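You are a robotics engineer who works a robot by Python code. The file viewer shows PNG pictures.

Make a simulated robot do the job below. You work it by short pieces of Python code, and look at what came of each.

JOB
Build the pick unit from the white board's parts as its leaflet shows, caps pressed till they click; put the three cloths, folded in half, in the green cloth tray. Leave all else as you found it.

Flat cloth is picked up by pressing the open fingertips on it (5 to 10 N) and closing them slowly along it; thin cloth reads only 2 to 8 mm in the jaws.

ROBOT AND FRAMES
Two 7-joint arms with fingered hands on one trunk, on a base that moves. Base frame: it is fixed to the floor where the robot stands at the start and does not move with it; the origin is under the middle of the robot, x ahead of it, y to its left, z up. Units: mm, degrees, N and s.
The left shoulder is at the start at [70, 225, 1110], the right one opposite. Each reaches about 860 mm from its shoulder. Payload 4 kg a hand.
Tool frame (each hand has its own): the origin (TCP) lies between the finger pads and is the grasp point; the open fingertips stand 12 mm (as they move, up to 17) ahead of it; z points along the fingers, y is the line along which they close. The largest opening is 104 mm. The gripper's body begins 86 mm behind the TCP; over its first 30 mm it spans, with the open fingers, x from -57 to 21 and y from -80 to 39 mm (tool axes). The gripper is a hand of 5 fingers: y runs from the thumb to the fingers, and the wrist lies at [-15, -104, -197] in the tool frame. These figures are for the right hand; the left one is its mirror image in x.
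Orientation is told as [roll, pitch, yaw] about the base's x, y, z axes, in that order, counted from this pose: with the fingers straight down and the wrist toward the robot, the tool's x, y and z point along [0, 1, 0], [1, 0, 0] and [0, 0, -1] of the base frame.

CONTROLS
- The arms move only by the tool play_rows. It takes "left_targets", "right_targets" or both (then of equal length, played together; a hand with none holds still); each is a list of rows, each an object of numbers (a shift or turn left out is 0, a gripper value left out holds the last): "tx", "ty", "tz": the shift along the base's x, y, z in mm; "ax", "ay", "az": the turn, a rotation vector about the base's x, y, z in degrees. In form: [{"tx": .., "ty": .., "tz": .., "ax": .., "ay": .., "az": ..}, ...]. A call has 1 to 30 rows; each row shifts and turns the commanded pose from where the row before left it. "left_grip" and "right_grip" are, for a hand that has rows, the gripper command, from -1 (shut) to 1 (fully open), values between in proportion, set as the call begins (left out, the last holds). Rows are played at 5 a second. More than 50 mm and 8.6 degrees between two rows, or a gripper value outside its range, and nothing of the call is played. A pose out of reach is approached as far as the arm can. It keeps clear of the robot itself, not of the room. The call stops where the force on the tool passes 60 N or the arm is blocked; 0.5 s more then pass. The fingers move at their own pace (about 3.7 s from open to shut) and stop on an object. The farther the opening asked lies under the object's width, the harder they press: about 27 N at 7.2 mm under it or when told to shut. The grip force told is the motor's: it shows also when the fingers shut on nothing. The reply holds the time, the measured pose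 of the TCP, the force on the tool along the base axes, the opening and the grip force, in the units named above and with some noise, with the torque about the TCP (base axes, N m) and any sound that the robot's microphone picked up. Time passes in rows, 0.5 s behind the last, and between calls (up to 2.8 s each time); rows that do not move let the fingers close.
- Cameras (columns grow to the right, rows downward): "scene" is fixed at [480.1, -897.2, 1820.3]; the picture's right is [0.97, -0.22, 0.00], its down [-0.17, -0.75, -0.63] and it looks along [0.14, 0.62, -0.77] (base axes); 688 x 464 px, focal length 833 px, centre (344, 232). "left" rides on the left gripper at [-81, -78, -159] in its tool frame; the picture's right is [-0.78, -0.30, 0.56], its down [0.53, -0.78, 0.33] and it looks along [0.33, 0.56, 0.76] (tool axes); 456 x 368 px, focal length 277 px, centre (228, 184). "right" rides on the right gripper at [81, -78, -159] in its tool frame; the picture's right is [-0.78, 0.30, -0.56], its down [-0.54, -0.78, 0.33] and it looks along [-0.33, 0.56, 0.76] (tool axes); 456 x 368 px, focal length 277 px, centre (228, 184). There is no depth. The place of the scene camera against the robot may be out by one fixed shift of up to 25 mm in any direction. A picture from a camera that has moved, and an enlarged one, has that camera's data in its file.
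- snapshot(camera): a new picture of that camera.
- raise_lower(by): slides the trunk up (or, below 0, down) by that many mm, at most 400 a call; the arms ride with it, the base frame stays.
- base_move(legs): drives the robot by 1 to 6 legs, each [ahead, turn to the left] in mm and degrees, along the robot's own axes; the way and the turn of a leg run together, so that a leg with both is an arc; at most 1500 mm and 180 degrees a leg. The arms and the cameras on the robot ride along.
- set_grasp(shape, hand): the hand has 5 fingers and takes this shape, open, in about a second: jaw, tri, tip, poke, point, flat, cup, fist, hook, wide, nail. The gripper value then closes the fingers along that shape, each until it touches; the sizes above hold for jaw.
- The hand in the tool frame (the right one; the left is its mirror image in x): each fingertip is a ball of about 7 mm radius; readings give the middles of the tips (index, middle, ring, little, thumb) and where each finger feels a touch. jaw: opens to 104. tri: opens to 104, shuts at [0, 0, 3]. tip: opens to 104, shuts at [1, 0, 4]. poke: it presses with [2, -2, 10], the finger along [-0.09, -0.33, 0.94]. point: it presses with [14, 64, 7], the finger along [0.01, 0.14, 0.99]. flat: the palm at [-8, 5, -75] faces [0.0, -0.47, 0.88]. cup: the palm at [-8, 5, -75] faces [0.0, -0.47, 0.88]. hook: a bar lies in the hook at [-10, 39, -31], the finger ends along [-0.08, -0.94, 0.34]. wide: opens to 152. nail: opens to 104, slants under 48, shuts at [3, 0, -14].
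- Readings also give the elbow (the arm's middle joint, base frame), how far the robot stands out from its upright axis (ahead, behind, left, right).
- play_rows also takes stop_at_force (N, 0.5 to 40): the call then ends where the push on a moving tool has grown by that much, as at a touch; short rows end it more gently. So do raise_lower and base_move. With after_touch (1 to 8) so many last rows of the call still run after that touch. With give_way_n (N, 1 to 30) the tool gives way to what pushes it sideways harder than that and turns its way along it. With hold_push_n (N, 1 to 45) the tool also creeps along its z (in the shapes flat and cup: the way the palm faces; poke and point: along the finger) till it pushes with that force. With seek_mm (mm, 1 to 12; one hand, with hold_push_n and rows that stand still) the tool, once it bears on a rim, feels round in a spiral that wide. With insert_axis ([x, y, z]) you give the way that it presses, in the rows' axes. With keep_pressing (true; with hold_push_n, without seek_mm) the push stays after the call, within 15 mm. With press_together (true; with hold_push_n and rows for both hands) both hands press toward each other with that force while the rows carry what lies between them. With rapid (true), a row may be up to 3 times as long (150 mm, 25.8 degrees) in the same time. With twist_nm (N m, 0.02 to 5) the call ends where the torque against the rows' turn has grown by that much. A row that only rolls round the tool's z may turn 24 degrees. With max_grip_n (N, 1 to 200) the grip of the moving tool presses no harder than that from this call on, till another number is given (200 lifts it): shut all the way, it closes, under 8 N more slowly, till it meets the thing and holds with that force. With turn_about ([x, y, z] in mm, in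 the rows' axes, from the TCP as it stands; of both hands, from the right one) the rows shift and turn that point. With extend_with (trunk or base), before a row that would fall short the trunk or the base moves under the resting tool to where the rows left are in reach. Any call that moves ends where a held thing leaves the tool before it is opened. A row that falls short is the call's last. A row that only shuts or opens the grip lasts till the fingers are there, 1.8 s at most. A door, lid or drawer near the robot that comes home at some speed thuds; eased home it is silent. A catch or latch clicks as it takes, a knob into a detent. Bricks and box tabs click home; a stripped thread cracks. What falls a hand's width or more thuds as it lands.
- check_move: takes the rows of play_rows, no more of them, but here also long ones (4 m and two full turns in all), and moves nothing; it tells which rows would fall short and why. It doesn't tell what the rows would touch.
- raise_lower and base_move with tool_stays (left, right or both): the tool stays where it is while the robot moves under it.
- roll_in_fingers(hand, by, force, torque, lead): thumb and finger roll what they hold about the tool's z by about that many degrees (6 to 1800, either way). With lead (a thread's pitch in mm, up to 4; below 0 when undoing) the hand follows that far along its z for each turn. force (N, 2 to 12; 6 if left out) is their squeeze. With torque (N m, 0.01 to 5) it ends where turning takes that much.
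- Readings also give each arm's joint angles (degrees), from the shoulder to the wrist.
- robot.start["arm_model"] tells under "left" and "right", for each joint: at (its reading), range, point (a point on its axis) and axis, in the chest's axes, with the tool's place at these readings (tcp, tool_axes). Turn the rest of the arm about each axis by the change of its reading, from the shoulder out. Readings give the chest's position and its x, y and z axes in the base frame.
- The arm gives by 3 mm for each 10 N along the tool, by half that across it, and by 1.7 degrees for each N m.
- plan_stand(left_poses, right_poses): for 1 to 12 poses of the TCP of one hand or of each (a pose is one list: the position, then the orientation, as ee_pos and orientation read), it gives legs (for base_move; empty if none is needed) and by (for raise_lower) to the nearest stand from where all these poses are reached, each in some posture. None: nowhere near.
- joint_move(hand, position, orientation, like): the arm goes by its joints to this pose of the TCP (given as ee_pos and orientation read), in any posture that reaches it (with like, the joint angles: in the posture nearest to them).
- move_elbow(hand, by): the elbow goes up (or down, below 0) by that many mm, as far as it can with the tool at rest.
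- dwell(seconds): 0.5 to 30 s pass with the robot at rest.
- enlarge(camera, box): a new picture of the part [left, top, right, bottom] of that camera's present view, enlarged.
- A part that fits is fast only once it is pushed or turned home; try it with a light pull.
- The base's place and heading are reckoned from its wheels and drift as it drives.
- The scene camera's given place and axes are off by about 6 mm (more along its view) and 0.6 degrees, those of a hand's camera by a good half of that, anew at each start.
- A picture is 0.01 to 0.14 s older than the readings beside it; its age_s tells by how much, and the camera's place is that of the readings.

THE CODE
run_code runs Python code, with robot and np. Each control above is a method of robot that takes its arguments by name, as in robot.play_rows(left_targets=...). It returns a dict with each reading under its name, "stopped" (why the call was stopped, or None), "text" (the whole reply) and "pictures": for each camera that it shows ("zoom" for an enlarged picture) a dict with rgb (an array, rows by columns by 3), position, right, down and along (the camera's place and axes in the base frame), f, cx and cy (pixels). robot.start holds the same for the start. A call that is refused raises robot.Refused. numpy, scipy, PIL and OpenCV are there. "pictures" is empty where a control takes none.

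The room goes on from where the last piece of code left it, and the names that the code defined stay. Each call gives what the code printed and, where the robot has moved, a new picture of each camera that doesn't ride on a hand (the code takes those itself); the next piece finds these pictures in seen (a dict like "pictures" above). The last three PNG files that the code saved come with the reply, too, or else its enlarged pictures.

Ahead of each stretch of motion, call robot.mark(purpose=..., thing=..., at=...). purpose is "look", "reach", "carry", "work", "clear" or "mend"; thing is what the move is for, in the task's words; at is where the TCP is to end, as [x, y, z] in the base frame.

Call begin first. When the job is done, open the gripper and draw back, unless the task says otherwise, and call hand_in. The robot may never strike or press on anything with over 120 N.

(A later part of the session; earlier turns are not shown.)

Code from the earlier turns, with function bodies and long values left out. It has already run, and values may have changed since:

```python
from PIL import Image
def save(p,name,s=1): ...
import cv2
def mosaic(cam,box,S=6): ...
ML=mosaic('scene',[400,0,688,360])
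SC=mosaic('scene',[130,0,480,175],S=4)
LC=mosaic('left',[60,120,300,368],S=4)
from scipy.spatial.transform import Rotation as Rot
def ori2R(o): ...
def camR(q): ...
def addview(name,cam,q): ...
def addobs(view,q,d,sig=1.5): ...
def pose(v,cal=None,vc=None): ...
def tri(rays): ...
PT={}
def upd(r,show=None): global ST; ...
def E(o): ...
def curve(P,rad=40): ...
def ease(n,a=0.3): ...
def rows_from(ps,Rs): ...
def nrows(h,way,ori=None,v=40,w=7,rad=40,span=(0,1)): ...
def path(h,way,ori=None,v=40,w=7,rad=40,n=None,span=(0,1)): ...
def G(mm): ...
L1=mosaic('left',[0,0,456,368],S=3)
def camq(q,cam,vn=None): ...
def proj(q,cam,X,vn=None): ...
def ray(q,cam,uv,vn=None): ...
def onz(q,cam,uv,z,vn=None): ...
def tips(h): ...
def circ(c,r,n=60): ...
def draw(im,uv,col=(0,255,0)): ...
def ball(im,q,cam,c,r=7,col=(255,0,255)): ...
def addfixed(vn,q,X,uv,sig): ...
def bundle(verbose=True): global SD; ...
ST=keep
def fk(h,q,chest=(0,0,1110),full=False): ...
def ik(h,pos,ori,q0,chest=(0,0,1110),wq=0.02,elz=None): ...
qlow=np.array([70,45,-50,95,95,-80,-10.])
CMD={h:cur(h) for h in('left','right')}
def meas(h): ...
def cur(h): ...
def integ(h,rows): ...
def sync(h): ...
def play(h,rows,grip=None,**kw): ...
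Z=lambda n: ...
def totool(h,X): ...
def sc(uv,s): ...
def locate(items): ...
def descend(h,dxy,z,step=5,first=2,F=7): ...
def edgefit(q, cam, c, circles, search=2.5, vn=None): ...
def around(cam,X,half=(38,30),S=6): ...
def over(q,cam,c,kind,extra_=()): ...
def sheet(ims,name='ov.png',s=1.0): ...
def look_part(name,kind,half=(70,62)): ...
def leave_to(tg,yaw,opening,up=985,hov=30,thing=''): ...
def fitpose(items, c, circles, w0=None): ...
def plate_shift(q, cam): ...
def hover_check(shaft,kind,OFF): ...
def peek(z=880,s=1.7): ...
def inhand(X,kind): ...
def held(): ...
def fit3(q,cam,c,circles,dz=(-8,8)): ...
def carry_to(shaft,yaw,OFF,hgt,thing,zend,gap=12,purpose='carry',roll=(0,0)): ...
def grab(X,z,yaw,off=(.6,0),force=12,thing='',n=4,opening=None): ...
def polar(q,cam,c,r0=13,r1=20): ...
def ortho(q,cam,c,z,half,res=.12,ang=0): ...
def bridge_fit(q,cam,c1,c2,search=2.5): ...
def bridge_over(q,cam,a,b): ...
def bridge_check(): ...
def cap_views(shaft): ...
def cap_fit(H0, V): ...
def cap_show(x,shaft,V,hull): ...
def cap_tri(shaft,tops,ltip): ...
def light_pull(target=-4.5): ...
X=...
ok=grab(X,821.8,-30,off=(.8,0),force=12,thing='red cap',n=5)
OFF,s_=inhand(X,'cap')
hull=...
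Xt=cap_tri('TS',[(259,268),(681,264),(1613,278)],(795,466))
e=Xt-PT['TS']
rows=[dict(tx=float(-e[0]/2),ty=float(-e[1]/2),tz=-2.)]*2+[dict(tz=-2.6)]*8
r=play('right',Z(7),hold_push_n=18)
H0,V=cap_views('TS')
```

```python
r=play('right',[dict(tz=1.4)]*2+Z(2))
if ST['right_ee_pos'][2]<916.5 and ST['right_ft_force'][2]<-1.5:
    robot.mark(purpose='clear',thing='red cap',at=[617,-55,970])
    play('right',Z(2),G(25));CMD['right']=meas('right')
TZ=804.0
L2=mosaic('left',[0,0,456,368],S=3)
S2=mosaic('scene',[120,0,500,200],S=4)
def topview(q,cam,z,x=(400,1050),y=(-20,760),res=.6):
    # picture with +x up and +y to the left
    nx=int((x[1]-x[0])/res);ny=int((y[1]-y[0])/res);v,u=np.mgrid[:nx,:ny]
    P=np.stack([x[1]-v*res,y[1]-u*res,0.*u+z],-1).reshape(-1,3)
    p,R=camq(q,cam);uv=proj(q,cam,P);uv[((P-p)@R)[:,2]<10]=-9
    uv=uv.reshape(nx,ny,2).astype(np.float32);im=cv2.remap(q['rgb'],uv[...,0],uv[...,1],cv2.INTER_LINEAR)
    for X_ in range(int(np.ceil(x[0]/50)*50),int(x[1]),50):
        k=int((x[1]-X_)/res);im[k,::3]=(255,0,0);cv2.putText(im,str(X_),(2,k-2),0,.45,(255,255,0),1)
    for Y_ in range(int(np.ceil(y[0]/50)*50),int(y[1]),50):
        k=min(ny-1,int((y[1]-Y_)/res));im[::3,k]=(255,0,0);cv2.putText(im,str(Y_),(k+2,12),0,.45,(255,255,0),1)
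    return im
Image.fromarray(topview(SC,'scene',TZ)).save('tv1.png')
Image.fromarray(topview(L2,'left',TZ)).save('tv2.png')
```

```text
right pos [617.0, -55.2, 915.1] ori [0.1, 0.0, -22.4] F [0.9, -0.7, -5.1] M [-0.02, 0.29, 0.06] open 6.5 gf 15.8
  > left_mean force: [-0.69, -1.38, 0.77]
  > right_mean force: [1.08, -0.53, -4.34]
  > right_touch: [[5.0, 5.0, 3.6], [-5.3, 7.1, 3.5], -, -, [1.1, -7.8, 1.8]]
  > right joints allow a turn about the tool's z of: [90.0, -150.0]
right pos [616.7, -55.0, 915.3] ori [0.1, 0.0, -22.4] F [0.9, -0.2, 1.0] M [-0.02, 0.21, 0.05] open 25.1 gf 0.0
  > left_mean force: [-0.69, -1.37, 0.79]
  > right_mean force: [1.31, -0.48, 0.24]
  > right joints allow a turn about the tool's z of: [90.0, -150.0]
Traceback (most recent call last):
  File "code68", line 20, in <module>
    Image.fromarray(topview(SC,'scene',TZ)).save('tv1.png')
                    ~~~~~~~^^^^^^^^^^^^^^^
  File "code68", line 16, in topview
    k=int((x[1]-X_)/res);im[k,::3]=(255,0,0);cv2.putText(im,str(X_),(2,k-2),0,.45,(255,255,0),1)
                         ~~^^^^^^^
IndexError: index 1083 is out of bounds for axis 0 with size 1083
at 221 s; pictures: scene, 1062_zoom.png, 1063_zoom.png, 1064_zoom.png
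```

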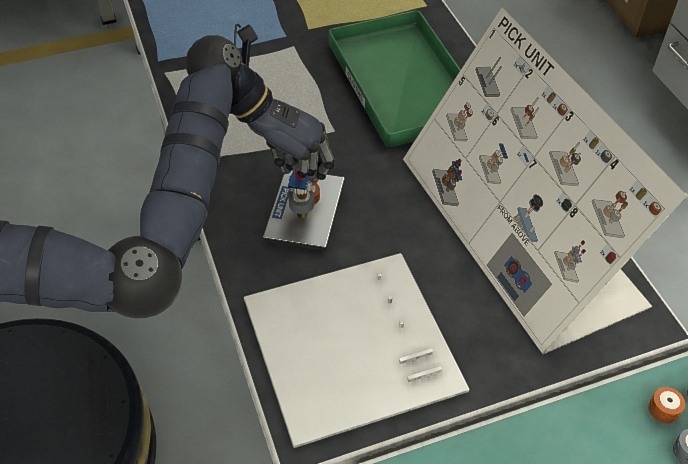

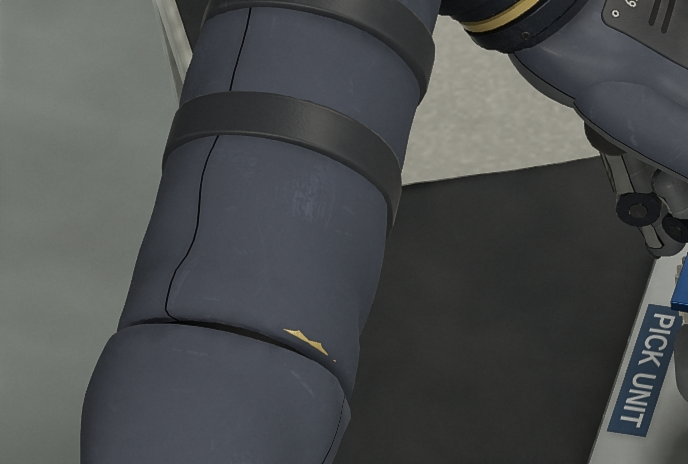

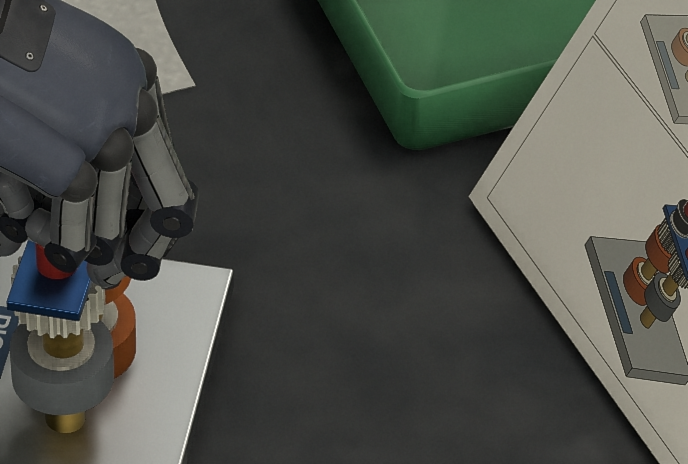

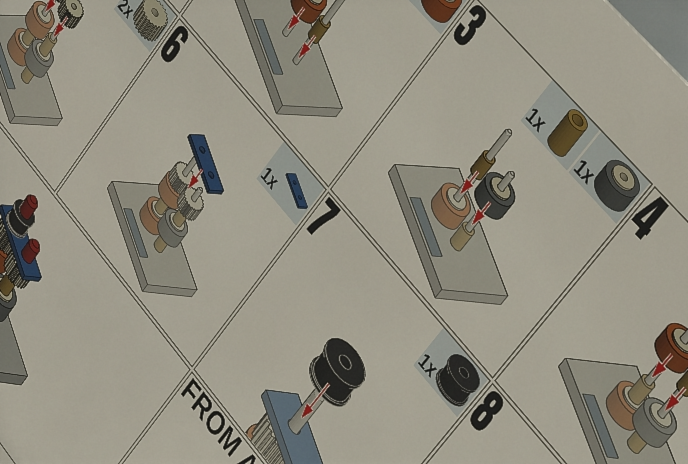

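```python
def topview(q,cam,z,x=(400,1050),y=(-20,760),res=.6):
    nx=int((x[1]-x[0])/res);ny=int((y[1]-y[0])/res);v,u=np.mgrid[:nx,:ny]
    P=np.stack([x[1]-v*res,y[1]-u*res,0.*u+z],-1).reshape(-1,3)
    p,R=camq(q,cam);uv=proj(q,cam,P);uv[((P-p)@R)[:,2]<10]=-9
    uv=uv.reshape(nx,ny,2).astype(np.float32);im=cv2.remap(q['rgb'],uv[...,0],uv[...,1],cv2.INTER_LINEAR)
    for X_ in range(int(np.ceil(x[0]/50)*50),int(x[1]),50):
        k=min(nx-1,int((x[1]-X_)/res));im[k,::3]=(255,0,0);cv2.putText(im,str(X_),(2,k-2),0,.45,(255,255,0),1)
    for Y_ in range(int(np.ceil(y[0]/50)*50),int(y[1]),50):
        k=min(ny-1,int((y[1]-Y_)/res));im[::3,k]=(255,0,0);cv2.putText(im,str(Y_),(k+2,12),0,.45,(255,255,0),1)
    return im
Image.fromarray(topview(SC,'scene',TZ)).save('tv1.png')
Image.fromarray(topview(L2,'left',TZ)).save('tv2.png')
def tri2(a,b): 
    rays=[ray(*a),ray(*b)];X=tri(rays);return X.round(1),round(float(np.linalg.norm(np.cross(X-rays[0][0],rays[0][1]/np.linalg.norm(rays[0][1])))),1)
print('tray rim far-left',tri2((SC,'scene',(1152,44)),(L1,'left',(357,962),'L1')))
print('tray rim near-right',tri2((SC,'scene',(1036,533)),(LC,'left',(728,338),'L0')))
for nm,uv in dict(nr=(1036,533),fl=(1152,44),nl=(800,114)).items(): print(nm,[onz(SC,'scene',uv,z).round(0) for z in(844,849)])
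print('leaflet top',tri2((ML,'scene',((502-400)*6+3,8*6+3)),(L1,'left',(141,331),'L1')))
print(onz(LC,'left',(598,100),846,'L0'))
print(ST['stands out'],ST['left_joint angles'],ST['robot x, y, heading'])
```

```text
tray rim far-left (array([939.6, 393. , 836.4]), 0.1)
tray rim near-right (array([792.7,  73.4, 835.8]), 0.1)
nr [array([790.,  65., 844.]), array([788.,  60., 849.])]
fl [array([936., 383., 844.]), array([934., 376., 849.])]
nl [array([757., 368., 844.]), array([756., 361., 849.])]
leaflet top (array([ 957.1,   64.8, 1066.8]), 1.3)
[964.9  90.2 846. ]
[670.0, 270.0, 560.0, 370.0] [83.3, 52.8, -53.2, 86.8, 100.7, -87.9, -24.6] [0.8, 0.0, -0.1]
at 221 s; pictures: tv1.png, tv2.png
```

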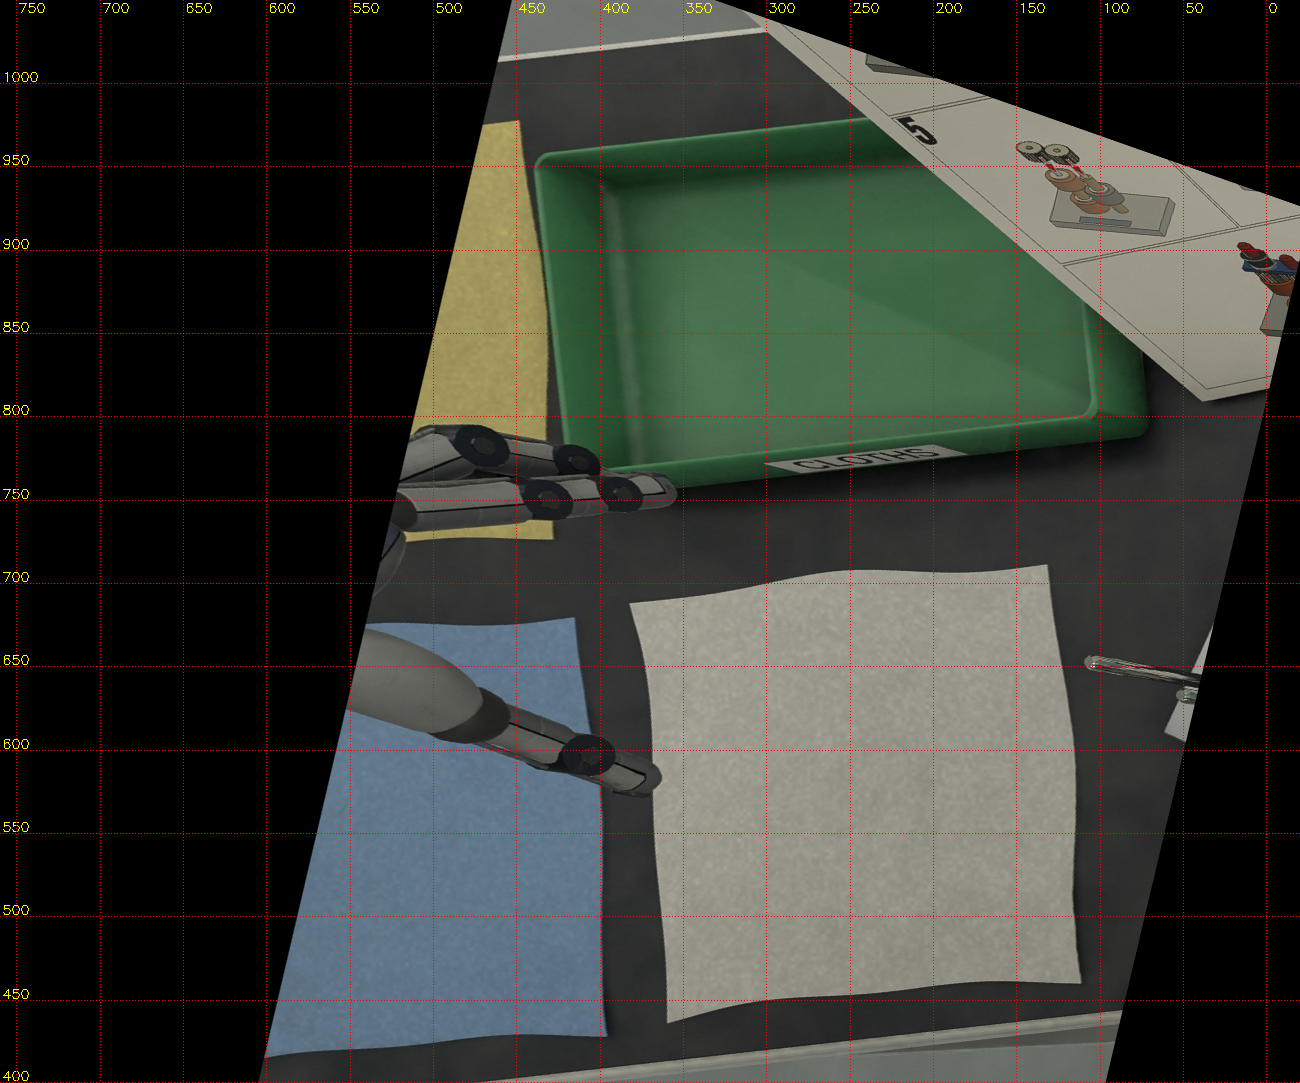

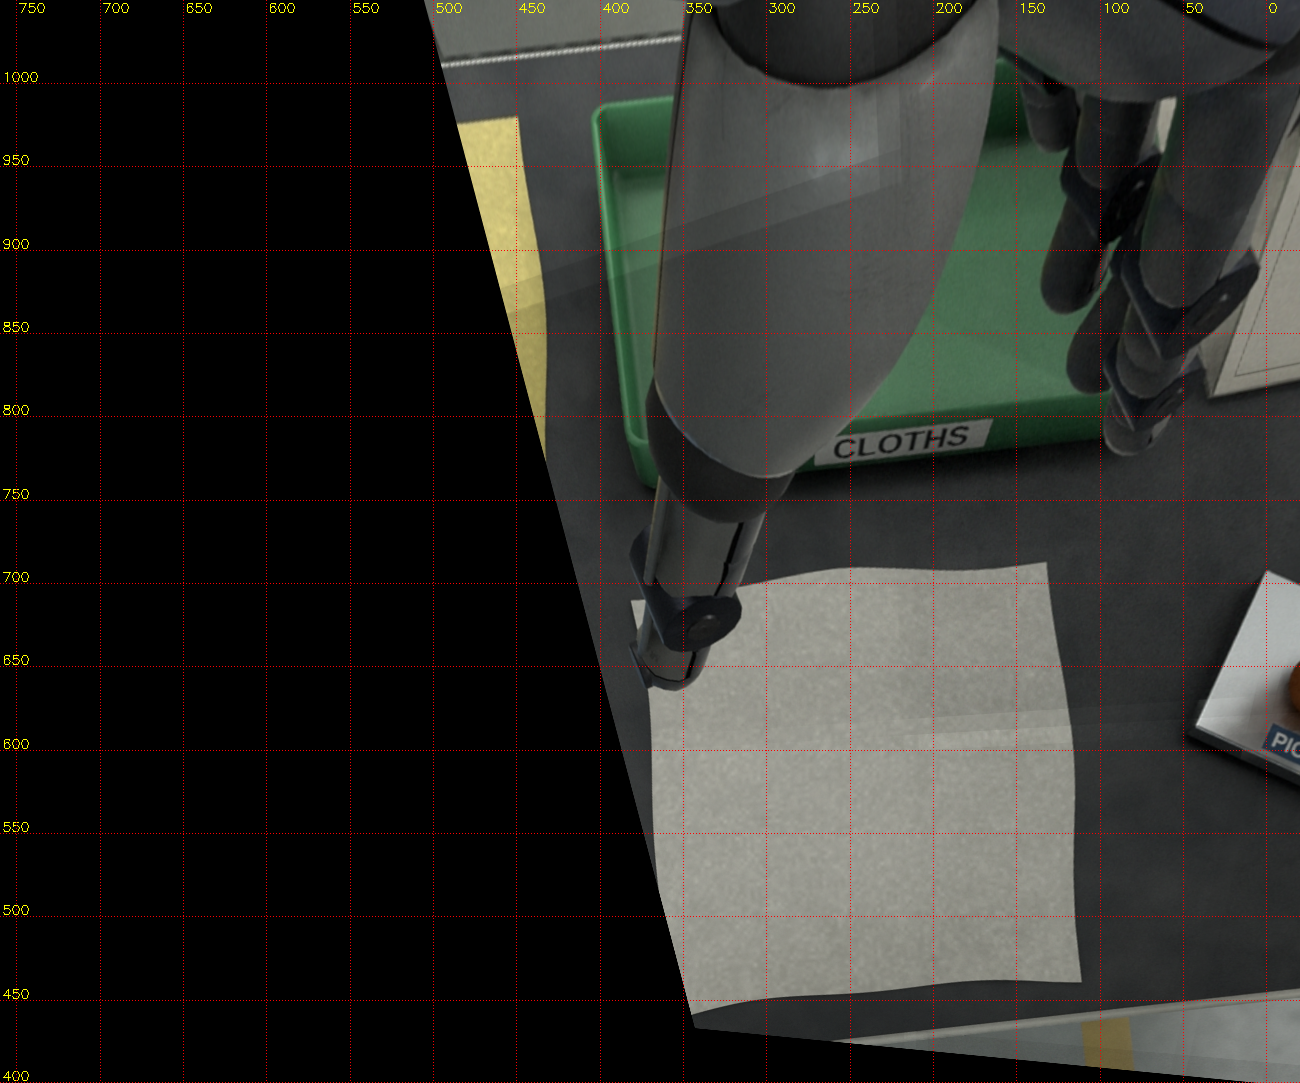

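```python
S0=robot.start['pictures']['scene']
for uv in[(192,240),(0,0),(150,0),(0,330),(0,130),(110,20)]: print(uv,onz(S0,'scene',uv,0).round(0))
def ikb(h,pos,ori,base,q0=qlow,zc=1110):
    Rb=Rot.from_euler('z',base[2],degrees=True)
    p=Rb.inv().apply(np.array(pos,float)-[base[0],base[1],0]);o=(Rb.inv()*E(ori)).as_euler('xyz',degrees=True)
    q,e,el=ik(h,p,o,q0,chest=(0,0,zc));return q,e,Rb.apply(el)+[base[0],base[1],0]
TT=dict(white=([583,137,810],[564,346,810],0),blue=([552,422,810],[535,633,810],0),yellow=([850,454,810],[833,666,810],0),
        down=([938,146,925],[914,354,925],-20),end=([833,134,820],[810,342,820],-20),hi=([900,142,975],[876,350,975],-20))
for base in[(125,330,6),(125,380,6),(135,380,3)]:
    print(base)
    for k,(a,b,pt) in TT.items():
        qa_,ea,ela=ikb('right',a,[0,pt,6+10],base);qb_,eb,elb=ikb('left',b,[0,pt,6-10],base)
        print('  ',k,qa_.round(0),round(ea,1),ela.round(0),'|',qb_.round(0),round(eb,1))
for sp,dy in[(210,0),(210,6),(210,10),(210,15)]:
    a={}
    for h,s in(('left',1),('right',-1)):
        p0,q0=meas(h);a[h+'_targets']=rows_from([p0,p0*[1,1,0]+[0,0,1050],np.array([480,s*sp/2+(40 if s>0 else -40),1050]),np.array([480,s*sp/2,1000])],[q0,q0,E([0,0,-s*dy]),E([0,0,-s*dy])])
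    print(sp,dy,robot.check_move(**a)['text'].split('\n')[0])
```

```text
(192, 240) [410. 623.   0.]
(0, 0) [-141. 1922.    0.]
(150, 0) [ 396. 1796.    0.]
(0, 330) [-106.  437.    0.]
(0, 130) [-124. 1207.   -0.]
(110, 20) [ 246. 1707.    0.]
(125, 330, 6)
   white [ 33.  68. -50. 134.  38. -68.  53.] 0.0 [ 334. -177. 1003.] | [  48.   15.  -70.  118.   18. -101.   67.] 0.0
   blue [  49.   12.  -72.  117.   18. -102.   69.] 0.0 [472.  88. 900.] | [ 35.  72. -52. 132.  40. -64.  52.] 0.0
   yellow [ 75.  -6. -75.  36.  47. -56.  38.] 0.0 [ 527.  200. 1030.] | [ 67.  31. -62.  57.  58. -56.  12.] 0.0
   down [ 68.  34. -52.  63.  51. -46.  13.] 0.0 [ 501.  -30. 1016.] | [ 78.  -3. -68.  45.  28. -51.  46.] 0.0
   end [ 39.  42. -37.  90.  34. -47.  23.] 0.0 [411. -78. 923.] | [ 55.   5. -63.  75.   6. -63.  56.] 0.0
   hi [ 68.  40. -49.  76.  50. -55.  18.] 0.0 [ 487.  -59. 1025.] | [ 78.   2. -65.  61.  27. -64.  48.] 0.0
(125, 380, 6)
   white [ 40.  81. -60. 132.  43. -55.  52.] 0.0 [ 305. -152. 1063.] | [  51.    7.  -74.  112.   18. -102.   71.] 0.0
   blue [  45.   21.  -68.  124.   18. -102.   66.] 0.0 [456.  90. 893.] | [ 32.  61. -48. 135.  35. -76.  53.] 0.0
   yellow [ 71.   4. -71.  49.  43. -60.  38.] 0.0 [ 532.  193. 1012.] | [ 66.  28. -62.  60.  53. -58.  19.] 0.0
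   down [ 68.  39. -52.  61.  58. -45.   6.] 0.0 [ 490.   -2. 1021.] | [ 81. -12. -74.  34.  32. -48.  49.] 0.0
   end [ 38.  48. -36.  88.  43. -42.  18.] 0.0 [397. -55. 939.] | [ 59.  -1. -68.  69.   5. -63.  61.] 0.0
   hi [ 68.  45. -48.  75.  56. -53.  12.] 0.0 [ 472.  -32. 1030.] | [ 81.  -6. -69.  53.  27. -62.  52.] 0.0
(135, 380, 3)
   white [ 37.  76. -55. 132.  43. -59.  49.] 0.0 [ 301. -153. 1040.] | [  49.   10.  -73.  116.   16. -105.   73.] 0.0
   blue [  46.   17.  -70.  123.   18. -102.   65.] 0.0 [455.  90. 892.] | [ 31.  68. -50. 139.  34. -73.  59.] 0.0
   yellow [ 72.   0. -72.  47.  43. -59.  37.] 0.0 [ 531.  195. 1014.] | [ 63.  35. -59.  68.  51. -60.  23.] 0.0
   down [ 69.  35. -53.  61.  57. -45.   6.] 0.0 [ 490.   -3. 1021.] | [ 78.  -4. -69.  47.  25. -55.  52.] 0.0
   end [ 40.  45. -38.  88.  42. -43.  17.] 0.0 [397. -54. 934.] | [ 57.   3. -67.  75.   4. -67.  62.] 0.0
   hi [ 69.  41. -50.  74.  56. -53.  12.] 0.0 [ 473.  -33. 1029.] | [ 79.   0. -67.  62.  25. -67.  53.] 0.0
210 0 every row is in reach
210 6 every row is in reach
210 10 every row is in reach
210 15 every row is in reach
at 221 s; pictures: scene
```

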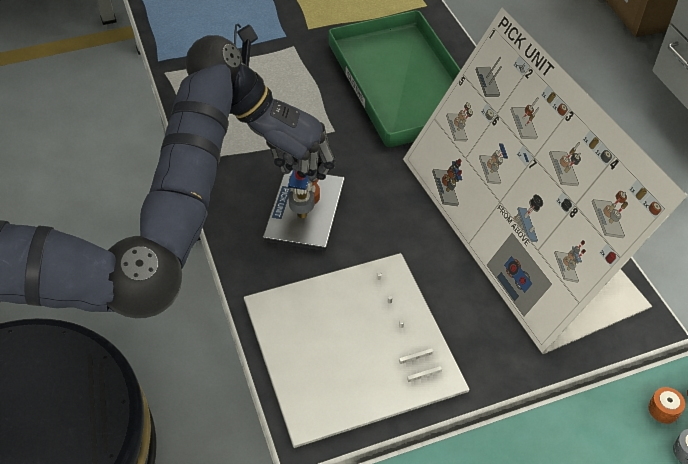

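```python
CMD['left']=meas('left');CMD['right']=meas('right')
def both(lrows,rrows,grip=None,**kw):
    a=dict(left_targets=lrows,right_targets=rrows)
    if grip is not None: a.update(left_grip=grip,right_grip=grip)
    r=upd(robot.play_rows(**a,**kw),['left','right'])
    for h,rows in(('left',lrows),('right',rrows)):
        if r['stopped'] or 'hold_push_n' in kw:
            p,q=meas(h);F=np.array(r[h+'_ft_force']);CMD[h]=(p-F*[.3,.3,.6],q)
        else: integ(h,rows)
        sync(h)
    return r
p,_=cur('right')
n=15
rr=path('right',[p+[0,0,95],[441,-250,1010]],[0,0,8],n=n,rad=45,span=(.2,1))
lr=path('left',[[470,130,1045],[444,-41,1010]],[0,0,-8],n=n,rad=100)
c=robot.check_move(left_targets=lr,right_targets=rr)['text'];print(c)
if c.startswith('every'):
    robot.mark(purpose='clear',thing='pick unit',at=[441,-250,1010])
    both(lr,rr)
    r=upd(robot.set_grasp(shape='jaw',hand='right'),['right'])
    print(ST['stands out'],ST['left_elbow'],ST['right_elbow'],ST['left_joint angles'],ST['right_joint angles'])
c0=np.r_[PT['MID'][:2],880]
sheet([around('scene',c0,(45,58))['rgb'],mosaic('left',[0,0,456,368],S=2)['rgb']],'pk.png',1.3)
```

```text
every row is in reach
left fingertips at the last pose, as now bent (base frame): [[500.0, -55.0, 1007.0], [504.0, -38.0, 1006.0], [507.0, -22.0, 1010.0], [506.0, -7.0, 1029.0], [385.0, -33.0, 1008.0]]
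right fingertips at the last pose, as now bent (base frame): [[460.0, -239.0, 1008.0], [462.0, -256.0, 1008.0], [438.0, -276.0, 1068.0], [438.0, -288.0, 1075.0], [420.0, -253.0, 1009.0]]
left pos [443.8, -40.7, 1009.9] ori [0.5, -0.1, -8.2] F [0.2, -1.3, 0.3] M [0.01, 0.15, 0.05] open 103.7 gf 0.1
right pos [441.4, -249.7, 1012.3] ori [-0.2, -0.2, 7.9] F [-0.3, 1.9, 0.1] M [-0.08, 0.01, -0.17] open 25.1 gf 0.1
  > left joints allow a turn about the tool's z of: [230.0, -110.0]
  > right joints allow a turn about the tool's z of: [140.0, -210.0]
right pos [441.5, -249.9, 1011.9] ori [-0.2, -0.1, 7.9] F [-0.3, 1.9, 0.4] M [-0.08, 0.02, -0.16] open 99.2 gf 0.0
[520.0, 270.0, 350.0, 600.0] [390.0, 290.9, 1162.0] [195.0, -531.0, 1100.0] [98.3, 14.9, -79.7, 116.0, 65.3, -99.0, 88.7] [79.4, 70.6, -56.0, 133.3, 74.1, -87.4, 51.5]
at 226 s; pictures: scene, pk.png
```

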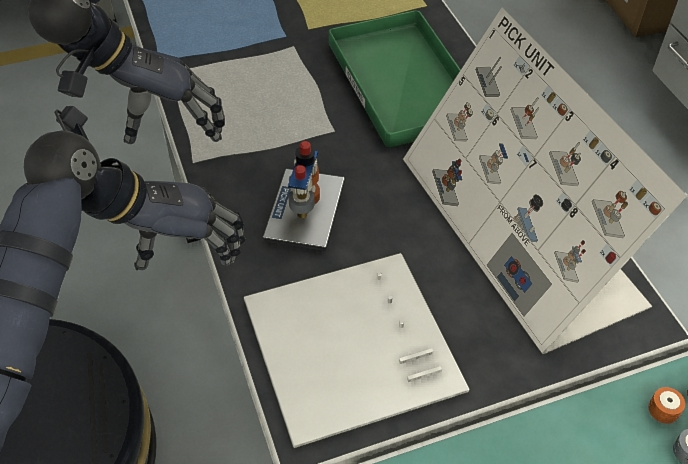

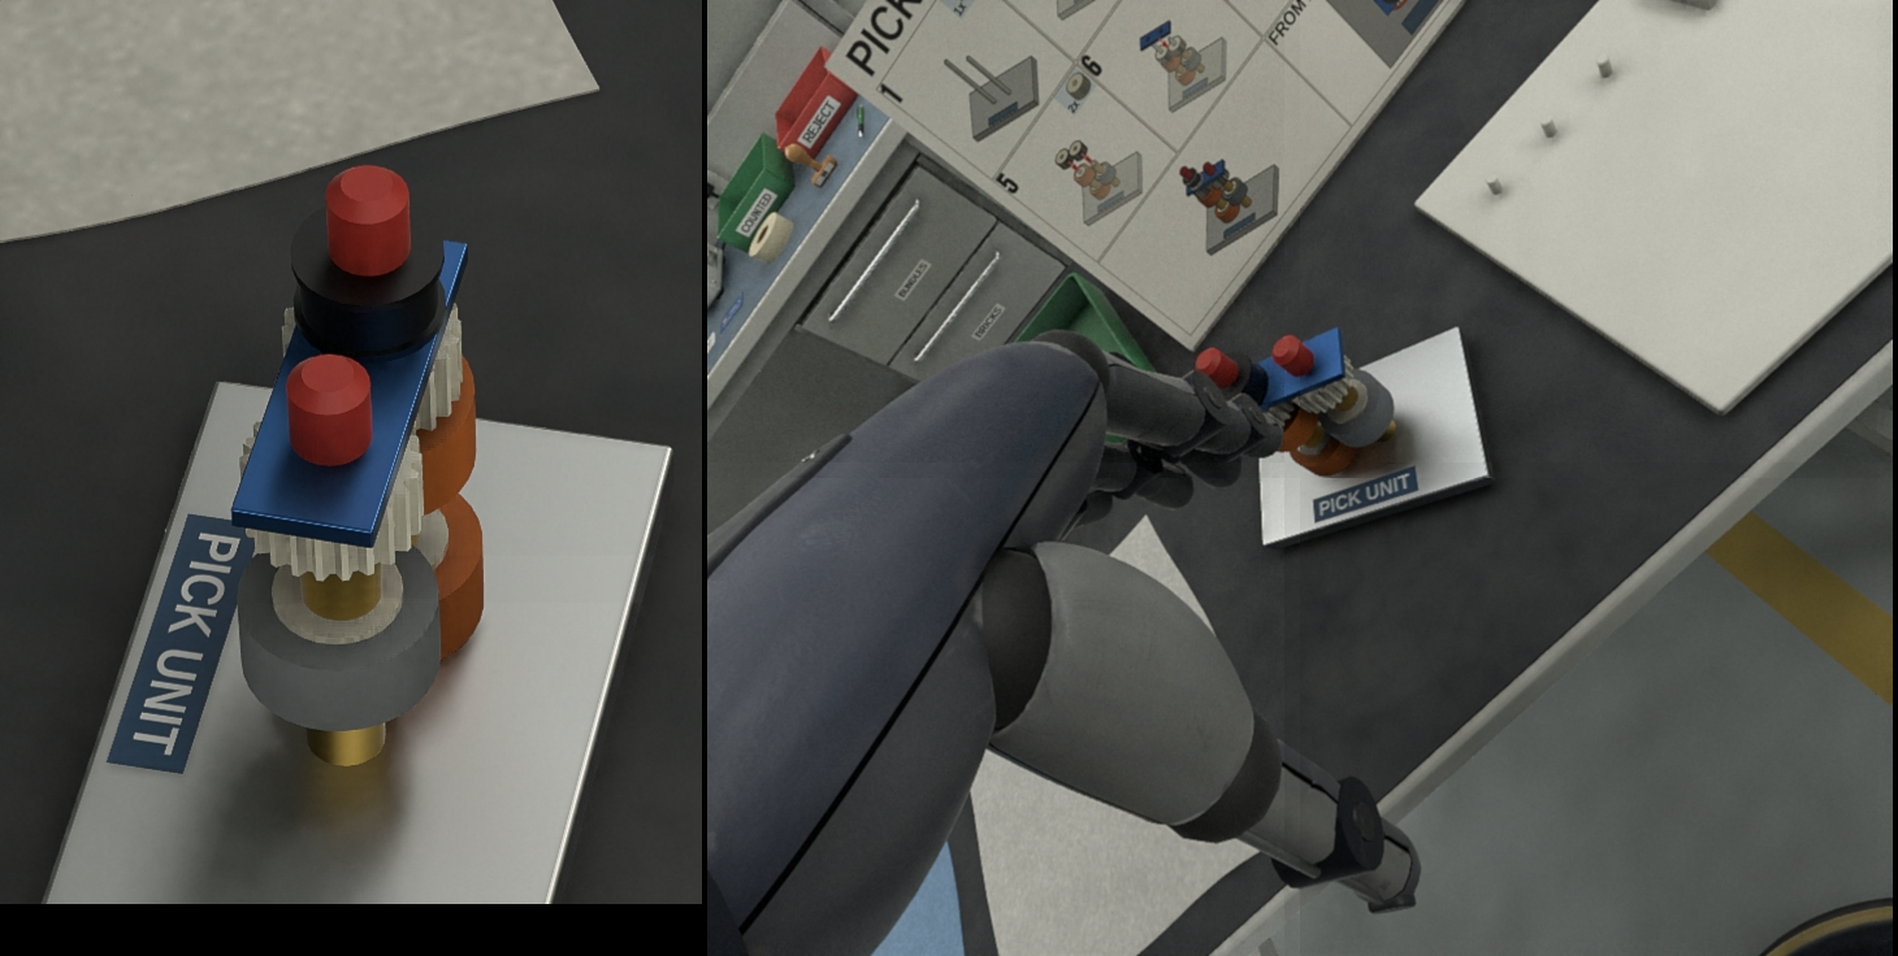

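```python
robot.mark(purpose='reach',thing='white cloth',at=[583,137,1010])
r=upd(robot.base_move(legs=[[0,71],[359.5,0],[0,-65]]),['left','right'])
print(ST['robot x, y, heading'],ST['chest position'],ST['time_s'])
CMD['left']=meas('left');CMD['right']=meas('right')
L3=mosaic('left',[0,0,456,368],S=3);R7=mosaic('right',[0,0,456,368],S=3)
save(L3,'l.png');save(R7,'r.png')
```

```text
left pos [568.3, 351.8, 1009.8] ori [0.4, -0.2, -2.2] F [0.6, -1.4, 0.4] M [0.15, 0.07, 0.17] open 103.7 gf 0.0
right pos [588.3, 143.8, 1011.6] ori [-0.2, -0.1, 13.9] F [-0.8, 0.1, 1.3] M [-0.16, -0.13, -0.1] open 96.5 gf 0.0
[123.7, 344.6, 6.0] [122.8, 345.8, 1111.8] 233.9
at 241 s; pictures: scene, l.png, r.png
```

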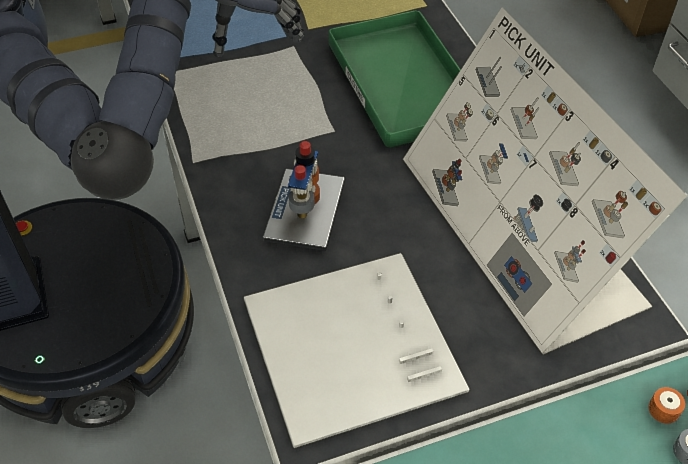

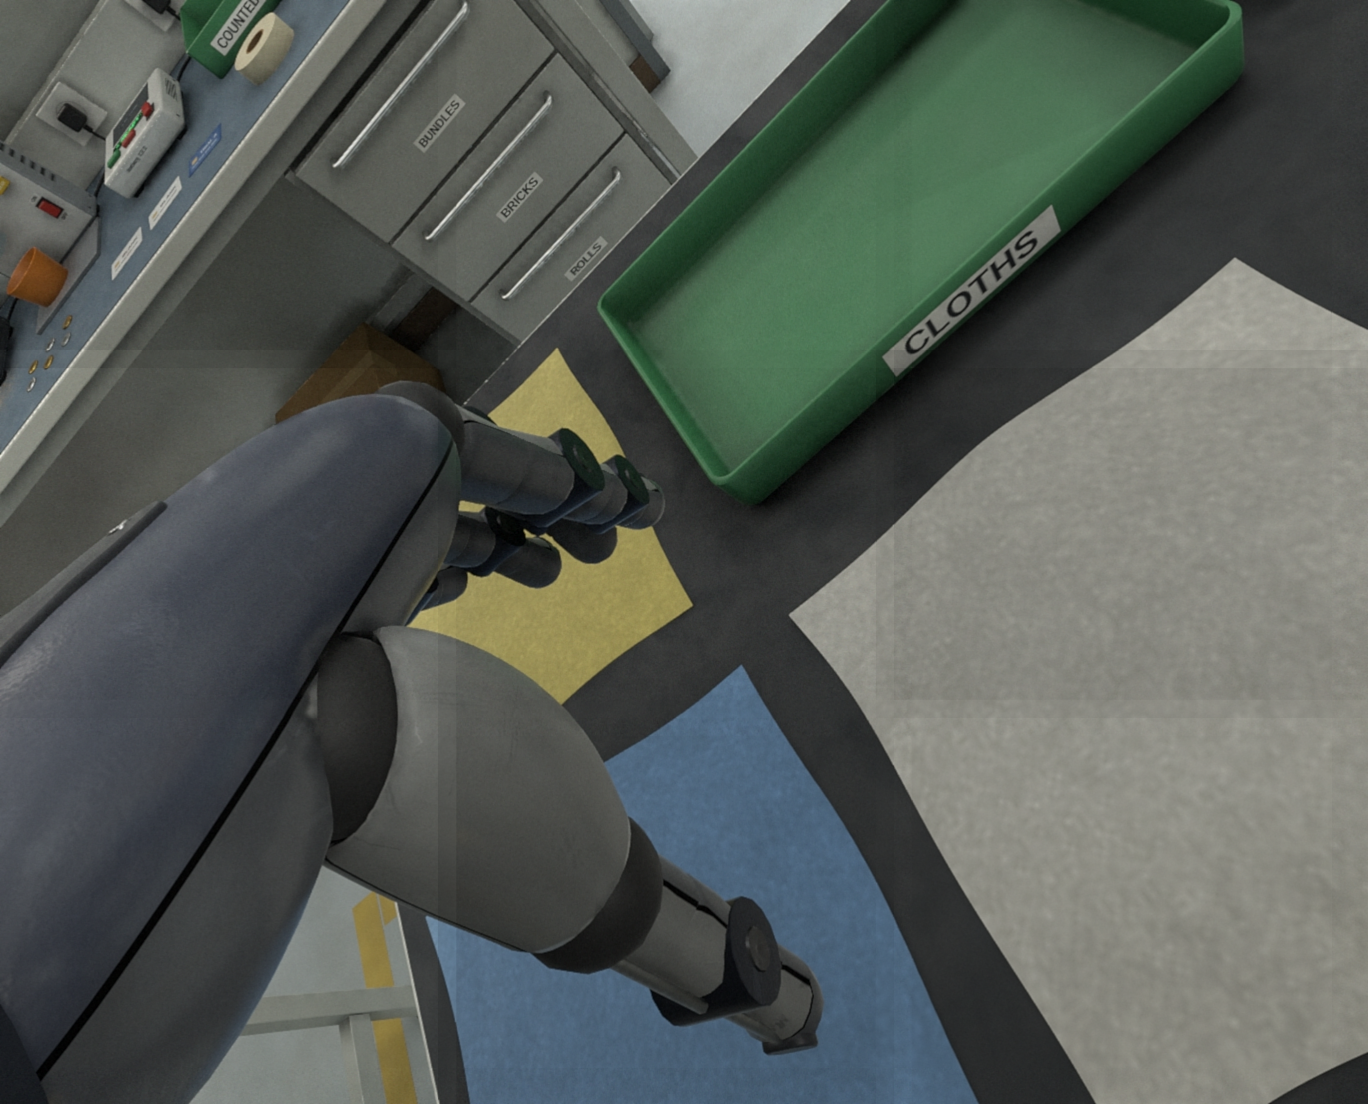

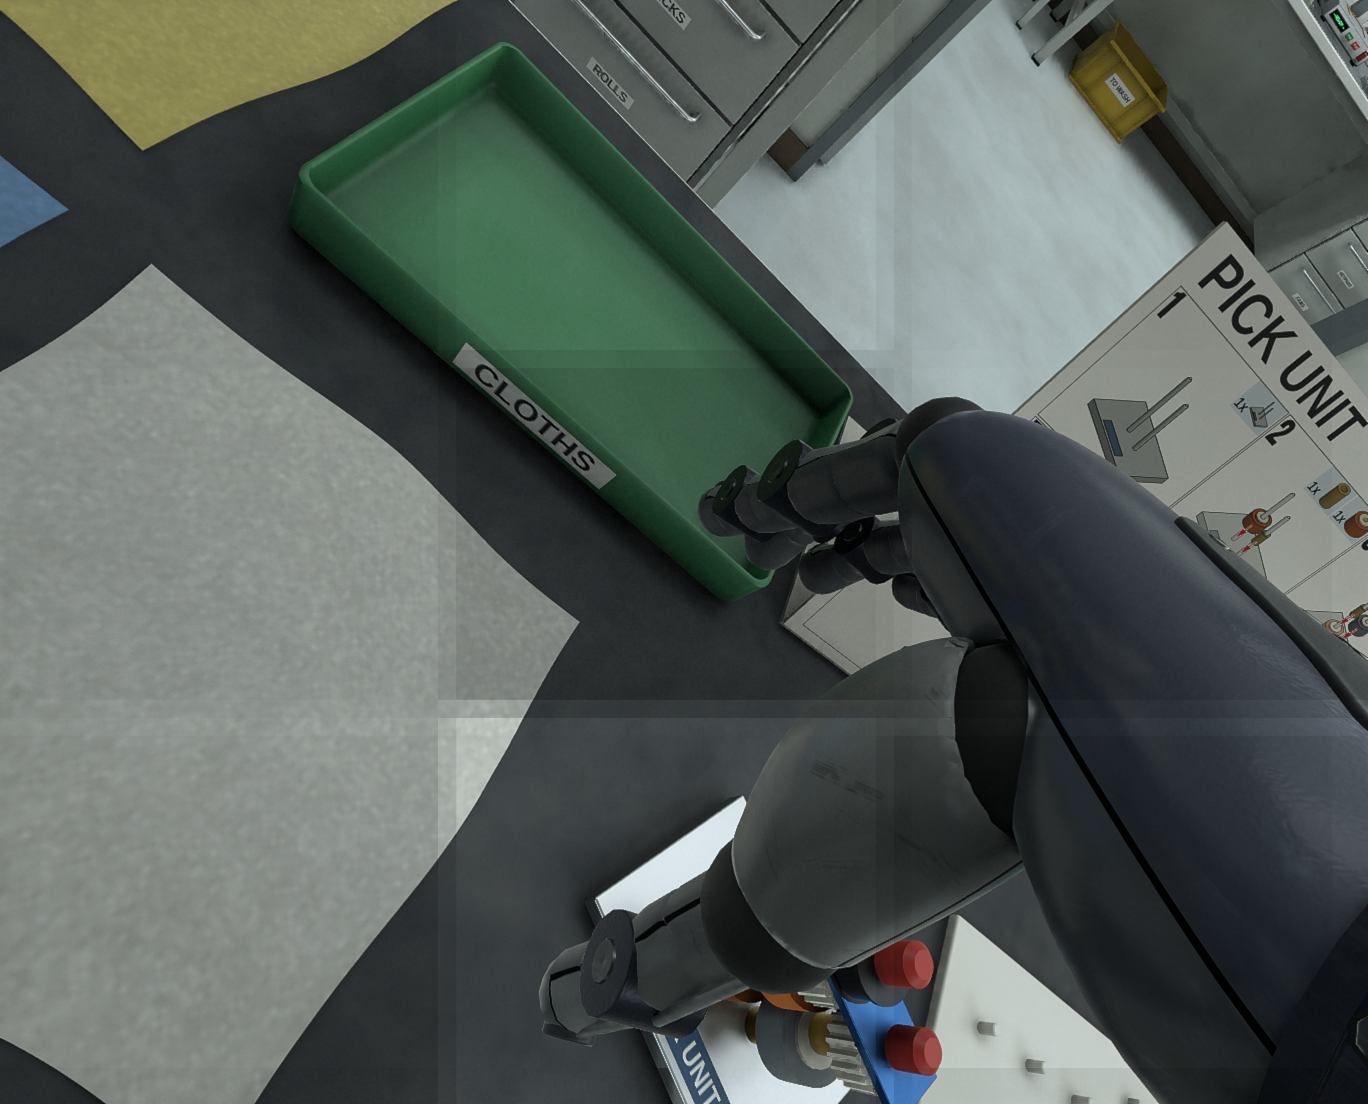

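```python
A=[];B=[]
for q,cam,d in((L3,'left',dict(w1=(1235,257),w2=(789,614),b1=(742,665),y1=(693,605),y2=(557,348))),(R7,'right',dict(w1=(580,622),w2=(151,264),b1=(69,210),y1=(143,151),P2=(743,796),P1=(594,900)))):
    for k,uv in d.items():
        X=onz(q,cam,uv,PT[k][2]);print(cam,k,X[:2],PT[k][:2],(X-PT[k])[:2]);A.append(PT[k][:2]);B.append(X[:2])
A=np.array(A);B=np.array(B);a=A-A.mean(0);b=B-B.mean(0)
th=np.arctan2((a[:,0]*b[:,1]-a[:,1]*b[:,0]).sum(),(a*b).sum());Rz=np.array([[np.cos(th),-np.sin(th)],[np.sin(th),np.cos(th)]])
def drift(P): return (np.array(P)[...,:2]-A.mean(0))@Rz.T+B.mean(0)
print(np.degrees(th),B.mean(0)-A.mean(0),np.abs(drift(A)-B).max())
for nm,a_,b_ in(('far-left',(602,305),(503,46)),('near-left',(723,483),(304,174))): print(nm,tri2((L3,'left',a_),(R7,'right',b_)))
for nm,q,cam,uv in(('far-right',R7,'right',(849,393)),('near-right',R7,'right',(766,582)),('near-right',L3,'left',(1236,8))): print(nm,onz(q,cam,uv,836))
for uv in[(427,917),(445,990),(470,1100)]: print('blue left edge',onz(L3,'left',uv,TZ))
for uv in[(399,910),(432,1100)]: print('table left edge',onz(L3,'left',uv,TZ))
ia=topview(L3,'left',TZ,res=.7);ib=topview(R7,'right',TZ,res=.7)
Image.fromarray(ia).save('tv1.png');Image.fromarray(ib).save('tv2.png')
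```

```text
left w1 [710.57 134.1 ] [711.78 132.13] [-1.21  1.98]
left w2 [687.15 382.93] [688.7 381.5] [-1.56  1.43]
left b1 [677.87 417.62] [680.23 414.98] [-2.36  2.64]
left y1 [725.24 430.09] [727.03 428.19] [-1.79  1.9 ]
left y2 [977.55 451.9 ] [978.23 449.58] [-0.68  2.32]
right w1 [710.6  134.59] [711.78 132.13] [-1.18  2.47]
right w2 [686.94 384.49] [688.7 381.5] [-1.77  2.99]
right b1 [678.45 418.7 ] [680.23 414.98] [-1.78  3.72]
right y1 [725.5  431.04] [727.03 428.19] [-1.54  2.85]
right P2 [697.48  11.34] [698.71   8.54] [-1.23  2.8 ]
right P1 [606.79  52.44] [609.2   49.36] [-2.41  3.08]
-0.016599414054690776 [-1.59  2.56] 1.1473107143939956
far-left (array([915.7, 388.7, 850.8]), 0.3)
near-left (array([749.4, 371.3, 845.5]), 1.3)
far-right [971.5   96.24 836.  ]
near-right [794.83  72.73 836.  ]
near-right [794.21  71.65 836.  ]
blue left edge [653.87 665.57 804.  ]
blue left edge [610.91 659.87 804.  ]
blue left edge [554.68 653.83 804.  ]
table left edge [667.62 688.14 804.  ]
table left edge [563.31 681.38 804.  ]
at 241 s; pictures: tv1.png, tv2.png
```

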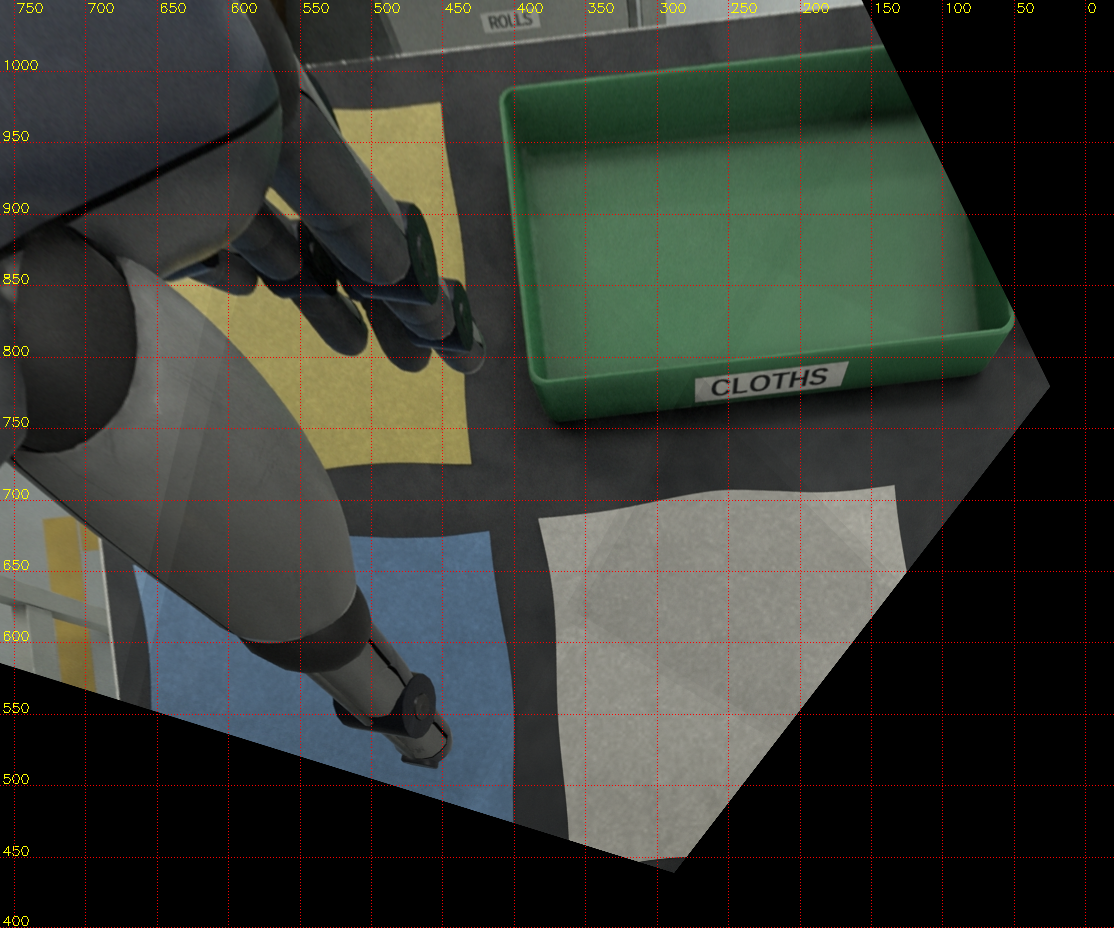

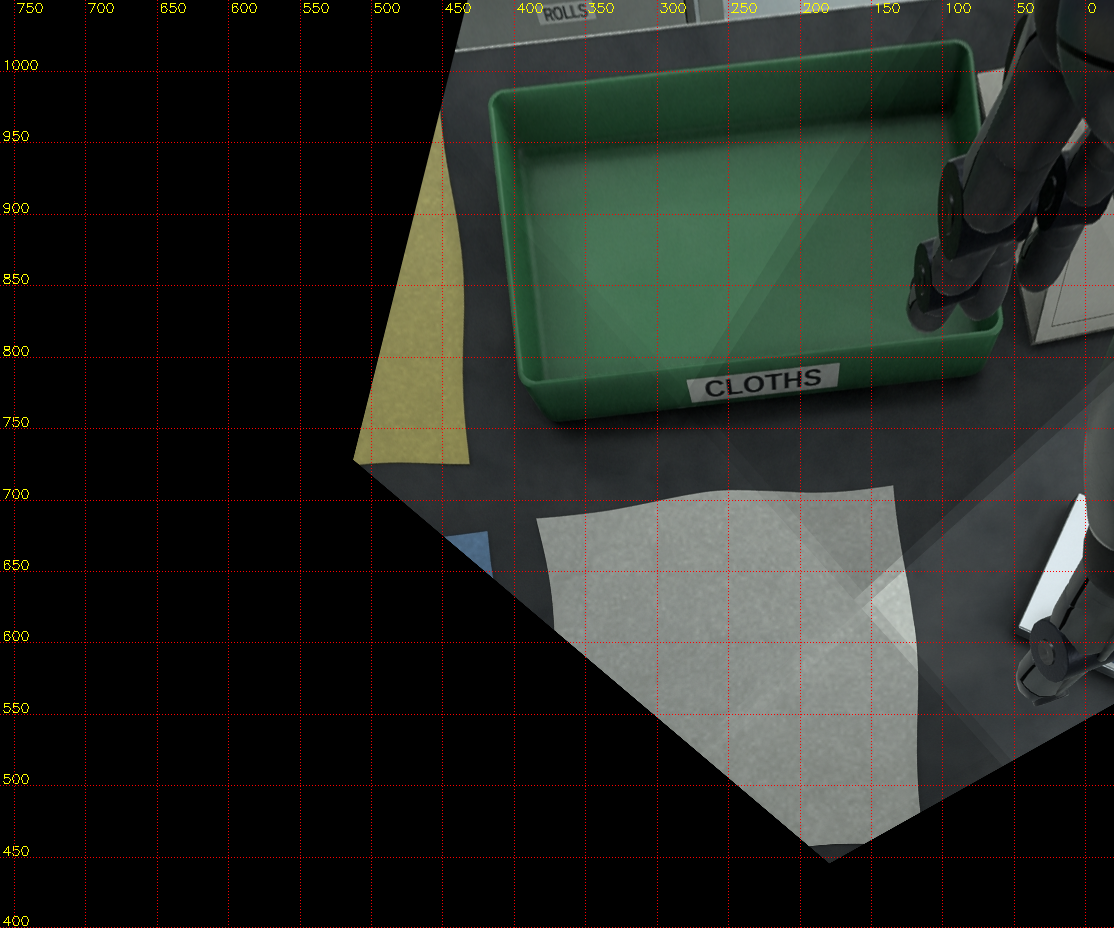

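```python
def grasp_poses(Rm,Lm,inset=24,dy=6):
    Rm=np.array(Rm,float);Lm=np.array(Lm,float);u=(Lm-Rm)/np.linalg.norm(Lm-Rm);a=np.degrees(np.arctan2(u[1],u[0]))-90
    return dict(right=(Rm+u*inset,a+dy),left=(Lm-u*inset,a-dy)),a
GP,ang=grasp_poses((584.5,117.5),(561.3,371));print(GP,ang)
def go2(ways,oris,grip=None,v=42,rad=40,span=(0,1),n=None,**kw):
    n=n or max(nrows(h,ways[h],oris[h],v,7,rad,span) for h in ways)
    rows={h:path(h,ways[h],oris[h],rad=rad,n=n,span=span) for h in ways}
    c=robot.check_move(left_targets=rows['left'],right_targets=rows['right'])['text'];assert c.startswith('every row'),c
    return both(rows['left'],rows['right'],grip,**kw)
robot.mark(purpose='reach',thing='white cloth',at=[*GP['right'][0],813])
go2({h:[np.r_[GP[h][0],880],np.r_[GP[h][0],820]] for h in GP},{h:[0,0,GP[h][1]] for h in GP},G(46),n=11)
print(ST['left_fingertips'],ST['right_fingertips'],ST['left_elbow'],ST['right_elbow'])
def handpics(name='hp.png',S=2):
    sheet([mosaic('left',[0,0,456,368],S=S)['rgb'],mosaic('right',[0,0,456,368],S=S)['rgb']],name)
def scenepic(box=[120,0,500,200]): save(mosaic('scene',box,S=4),'sp.png')
if not ST['stopped'] and abs(ST['right_opening']-46)<5:
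    both(Z(5),Z(5),hold_push_n=8)
handpics();scenepic()
```

```text
{'right': (array([582.31, 141.4 ]), np.float64(11.229070872846094)), 'left': (array([563.49, 347.1 ]), np.float64(-0.7709291271539058))} 5.229070872846094
left pos [563.6, 346.5, 820.3] ori [0.1, 0.1, -0.6] F [0.4, -0.6, 1.7] M [0.07, 0.31, 0.1] open 45.6 gf 0.1
right pos [581.8, 141.6, 819.6] ori [0.3, 0.1, 11.3] F [0.5, 2.3, 1.3] M [-0.34, 0.12, -0.09] open 46.0 gf 0.1
  > left joints allow a turn about the tool's z of: [240.0, -90.0]
  > right joints allow a turn about the tool's z of: [100.0, -230.0]
[[-5.9, 30.1, 3.5], [11.0, 30.5, 4.6], [26.9, 31.2, -0.1], [42.2, 32.8, -11.7], [0.5, -30.8, 2.4]] [[6.1, 30.1, 4.4], [-11.1, 29.8, 4.0], [-26.9, 31.6, 0.6], [-42.5, 31.8, -11.9], [-0.3, -31.1, 3.0]] [481.0, 670.0, 1057.0] [342.0, -170.0, 1047.0]
left pos [563.8, 347.0, 812.3] ori [0.1, 0.0, -0.5] F [0.0, -1.1, 6.5] M [0.26, 0.26, 0.14] open 45.6 gf 0.0
right pos [582.4, 141.1, 812.2] ori [0.2, -0.1, 11.3] F [0.7, 1.0, 4.4] M [-0.31, 0.14, -0.13] open 46.4 gf 0.0
  > left_mean force: [0.12, -0.86, 2.27]
  > right_mean force: [0.3, 1.84, 1.97]
  > left joints allow a turn about the tool's z of: [70.0, -90.0]
  > right joints allow a turn about the tool's z of: [100.0, -230.0]
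at 246 s; pictures: scene, hp.png, sp.png
```

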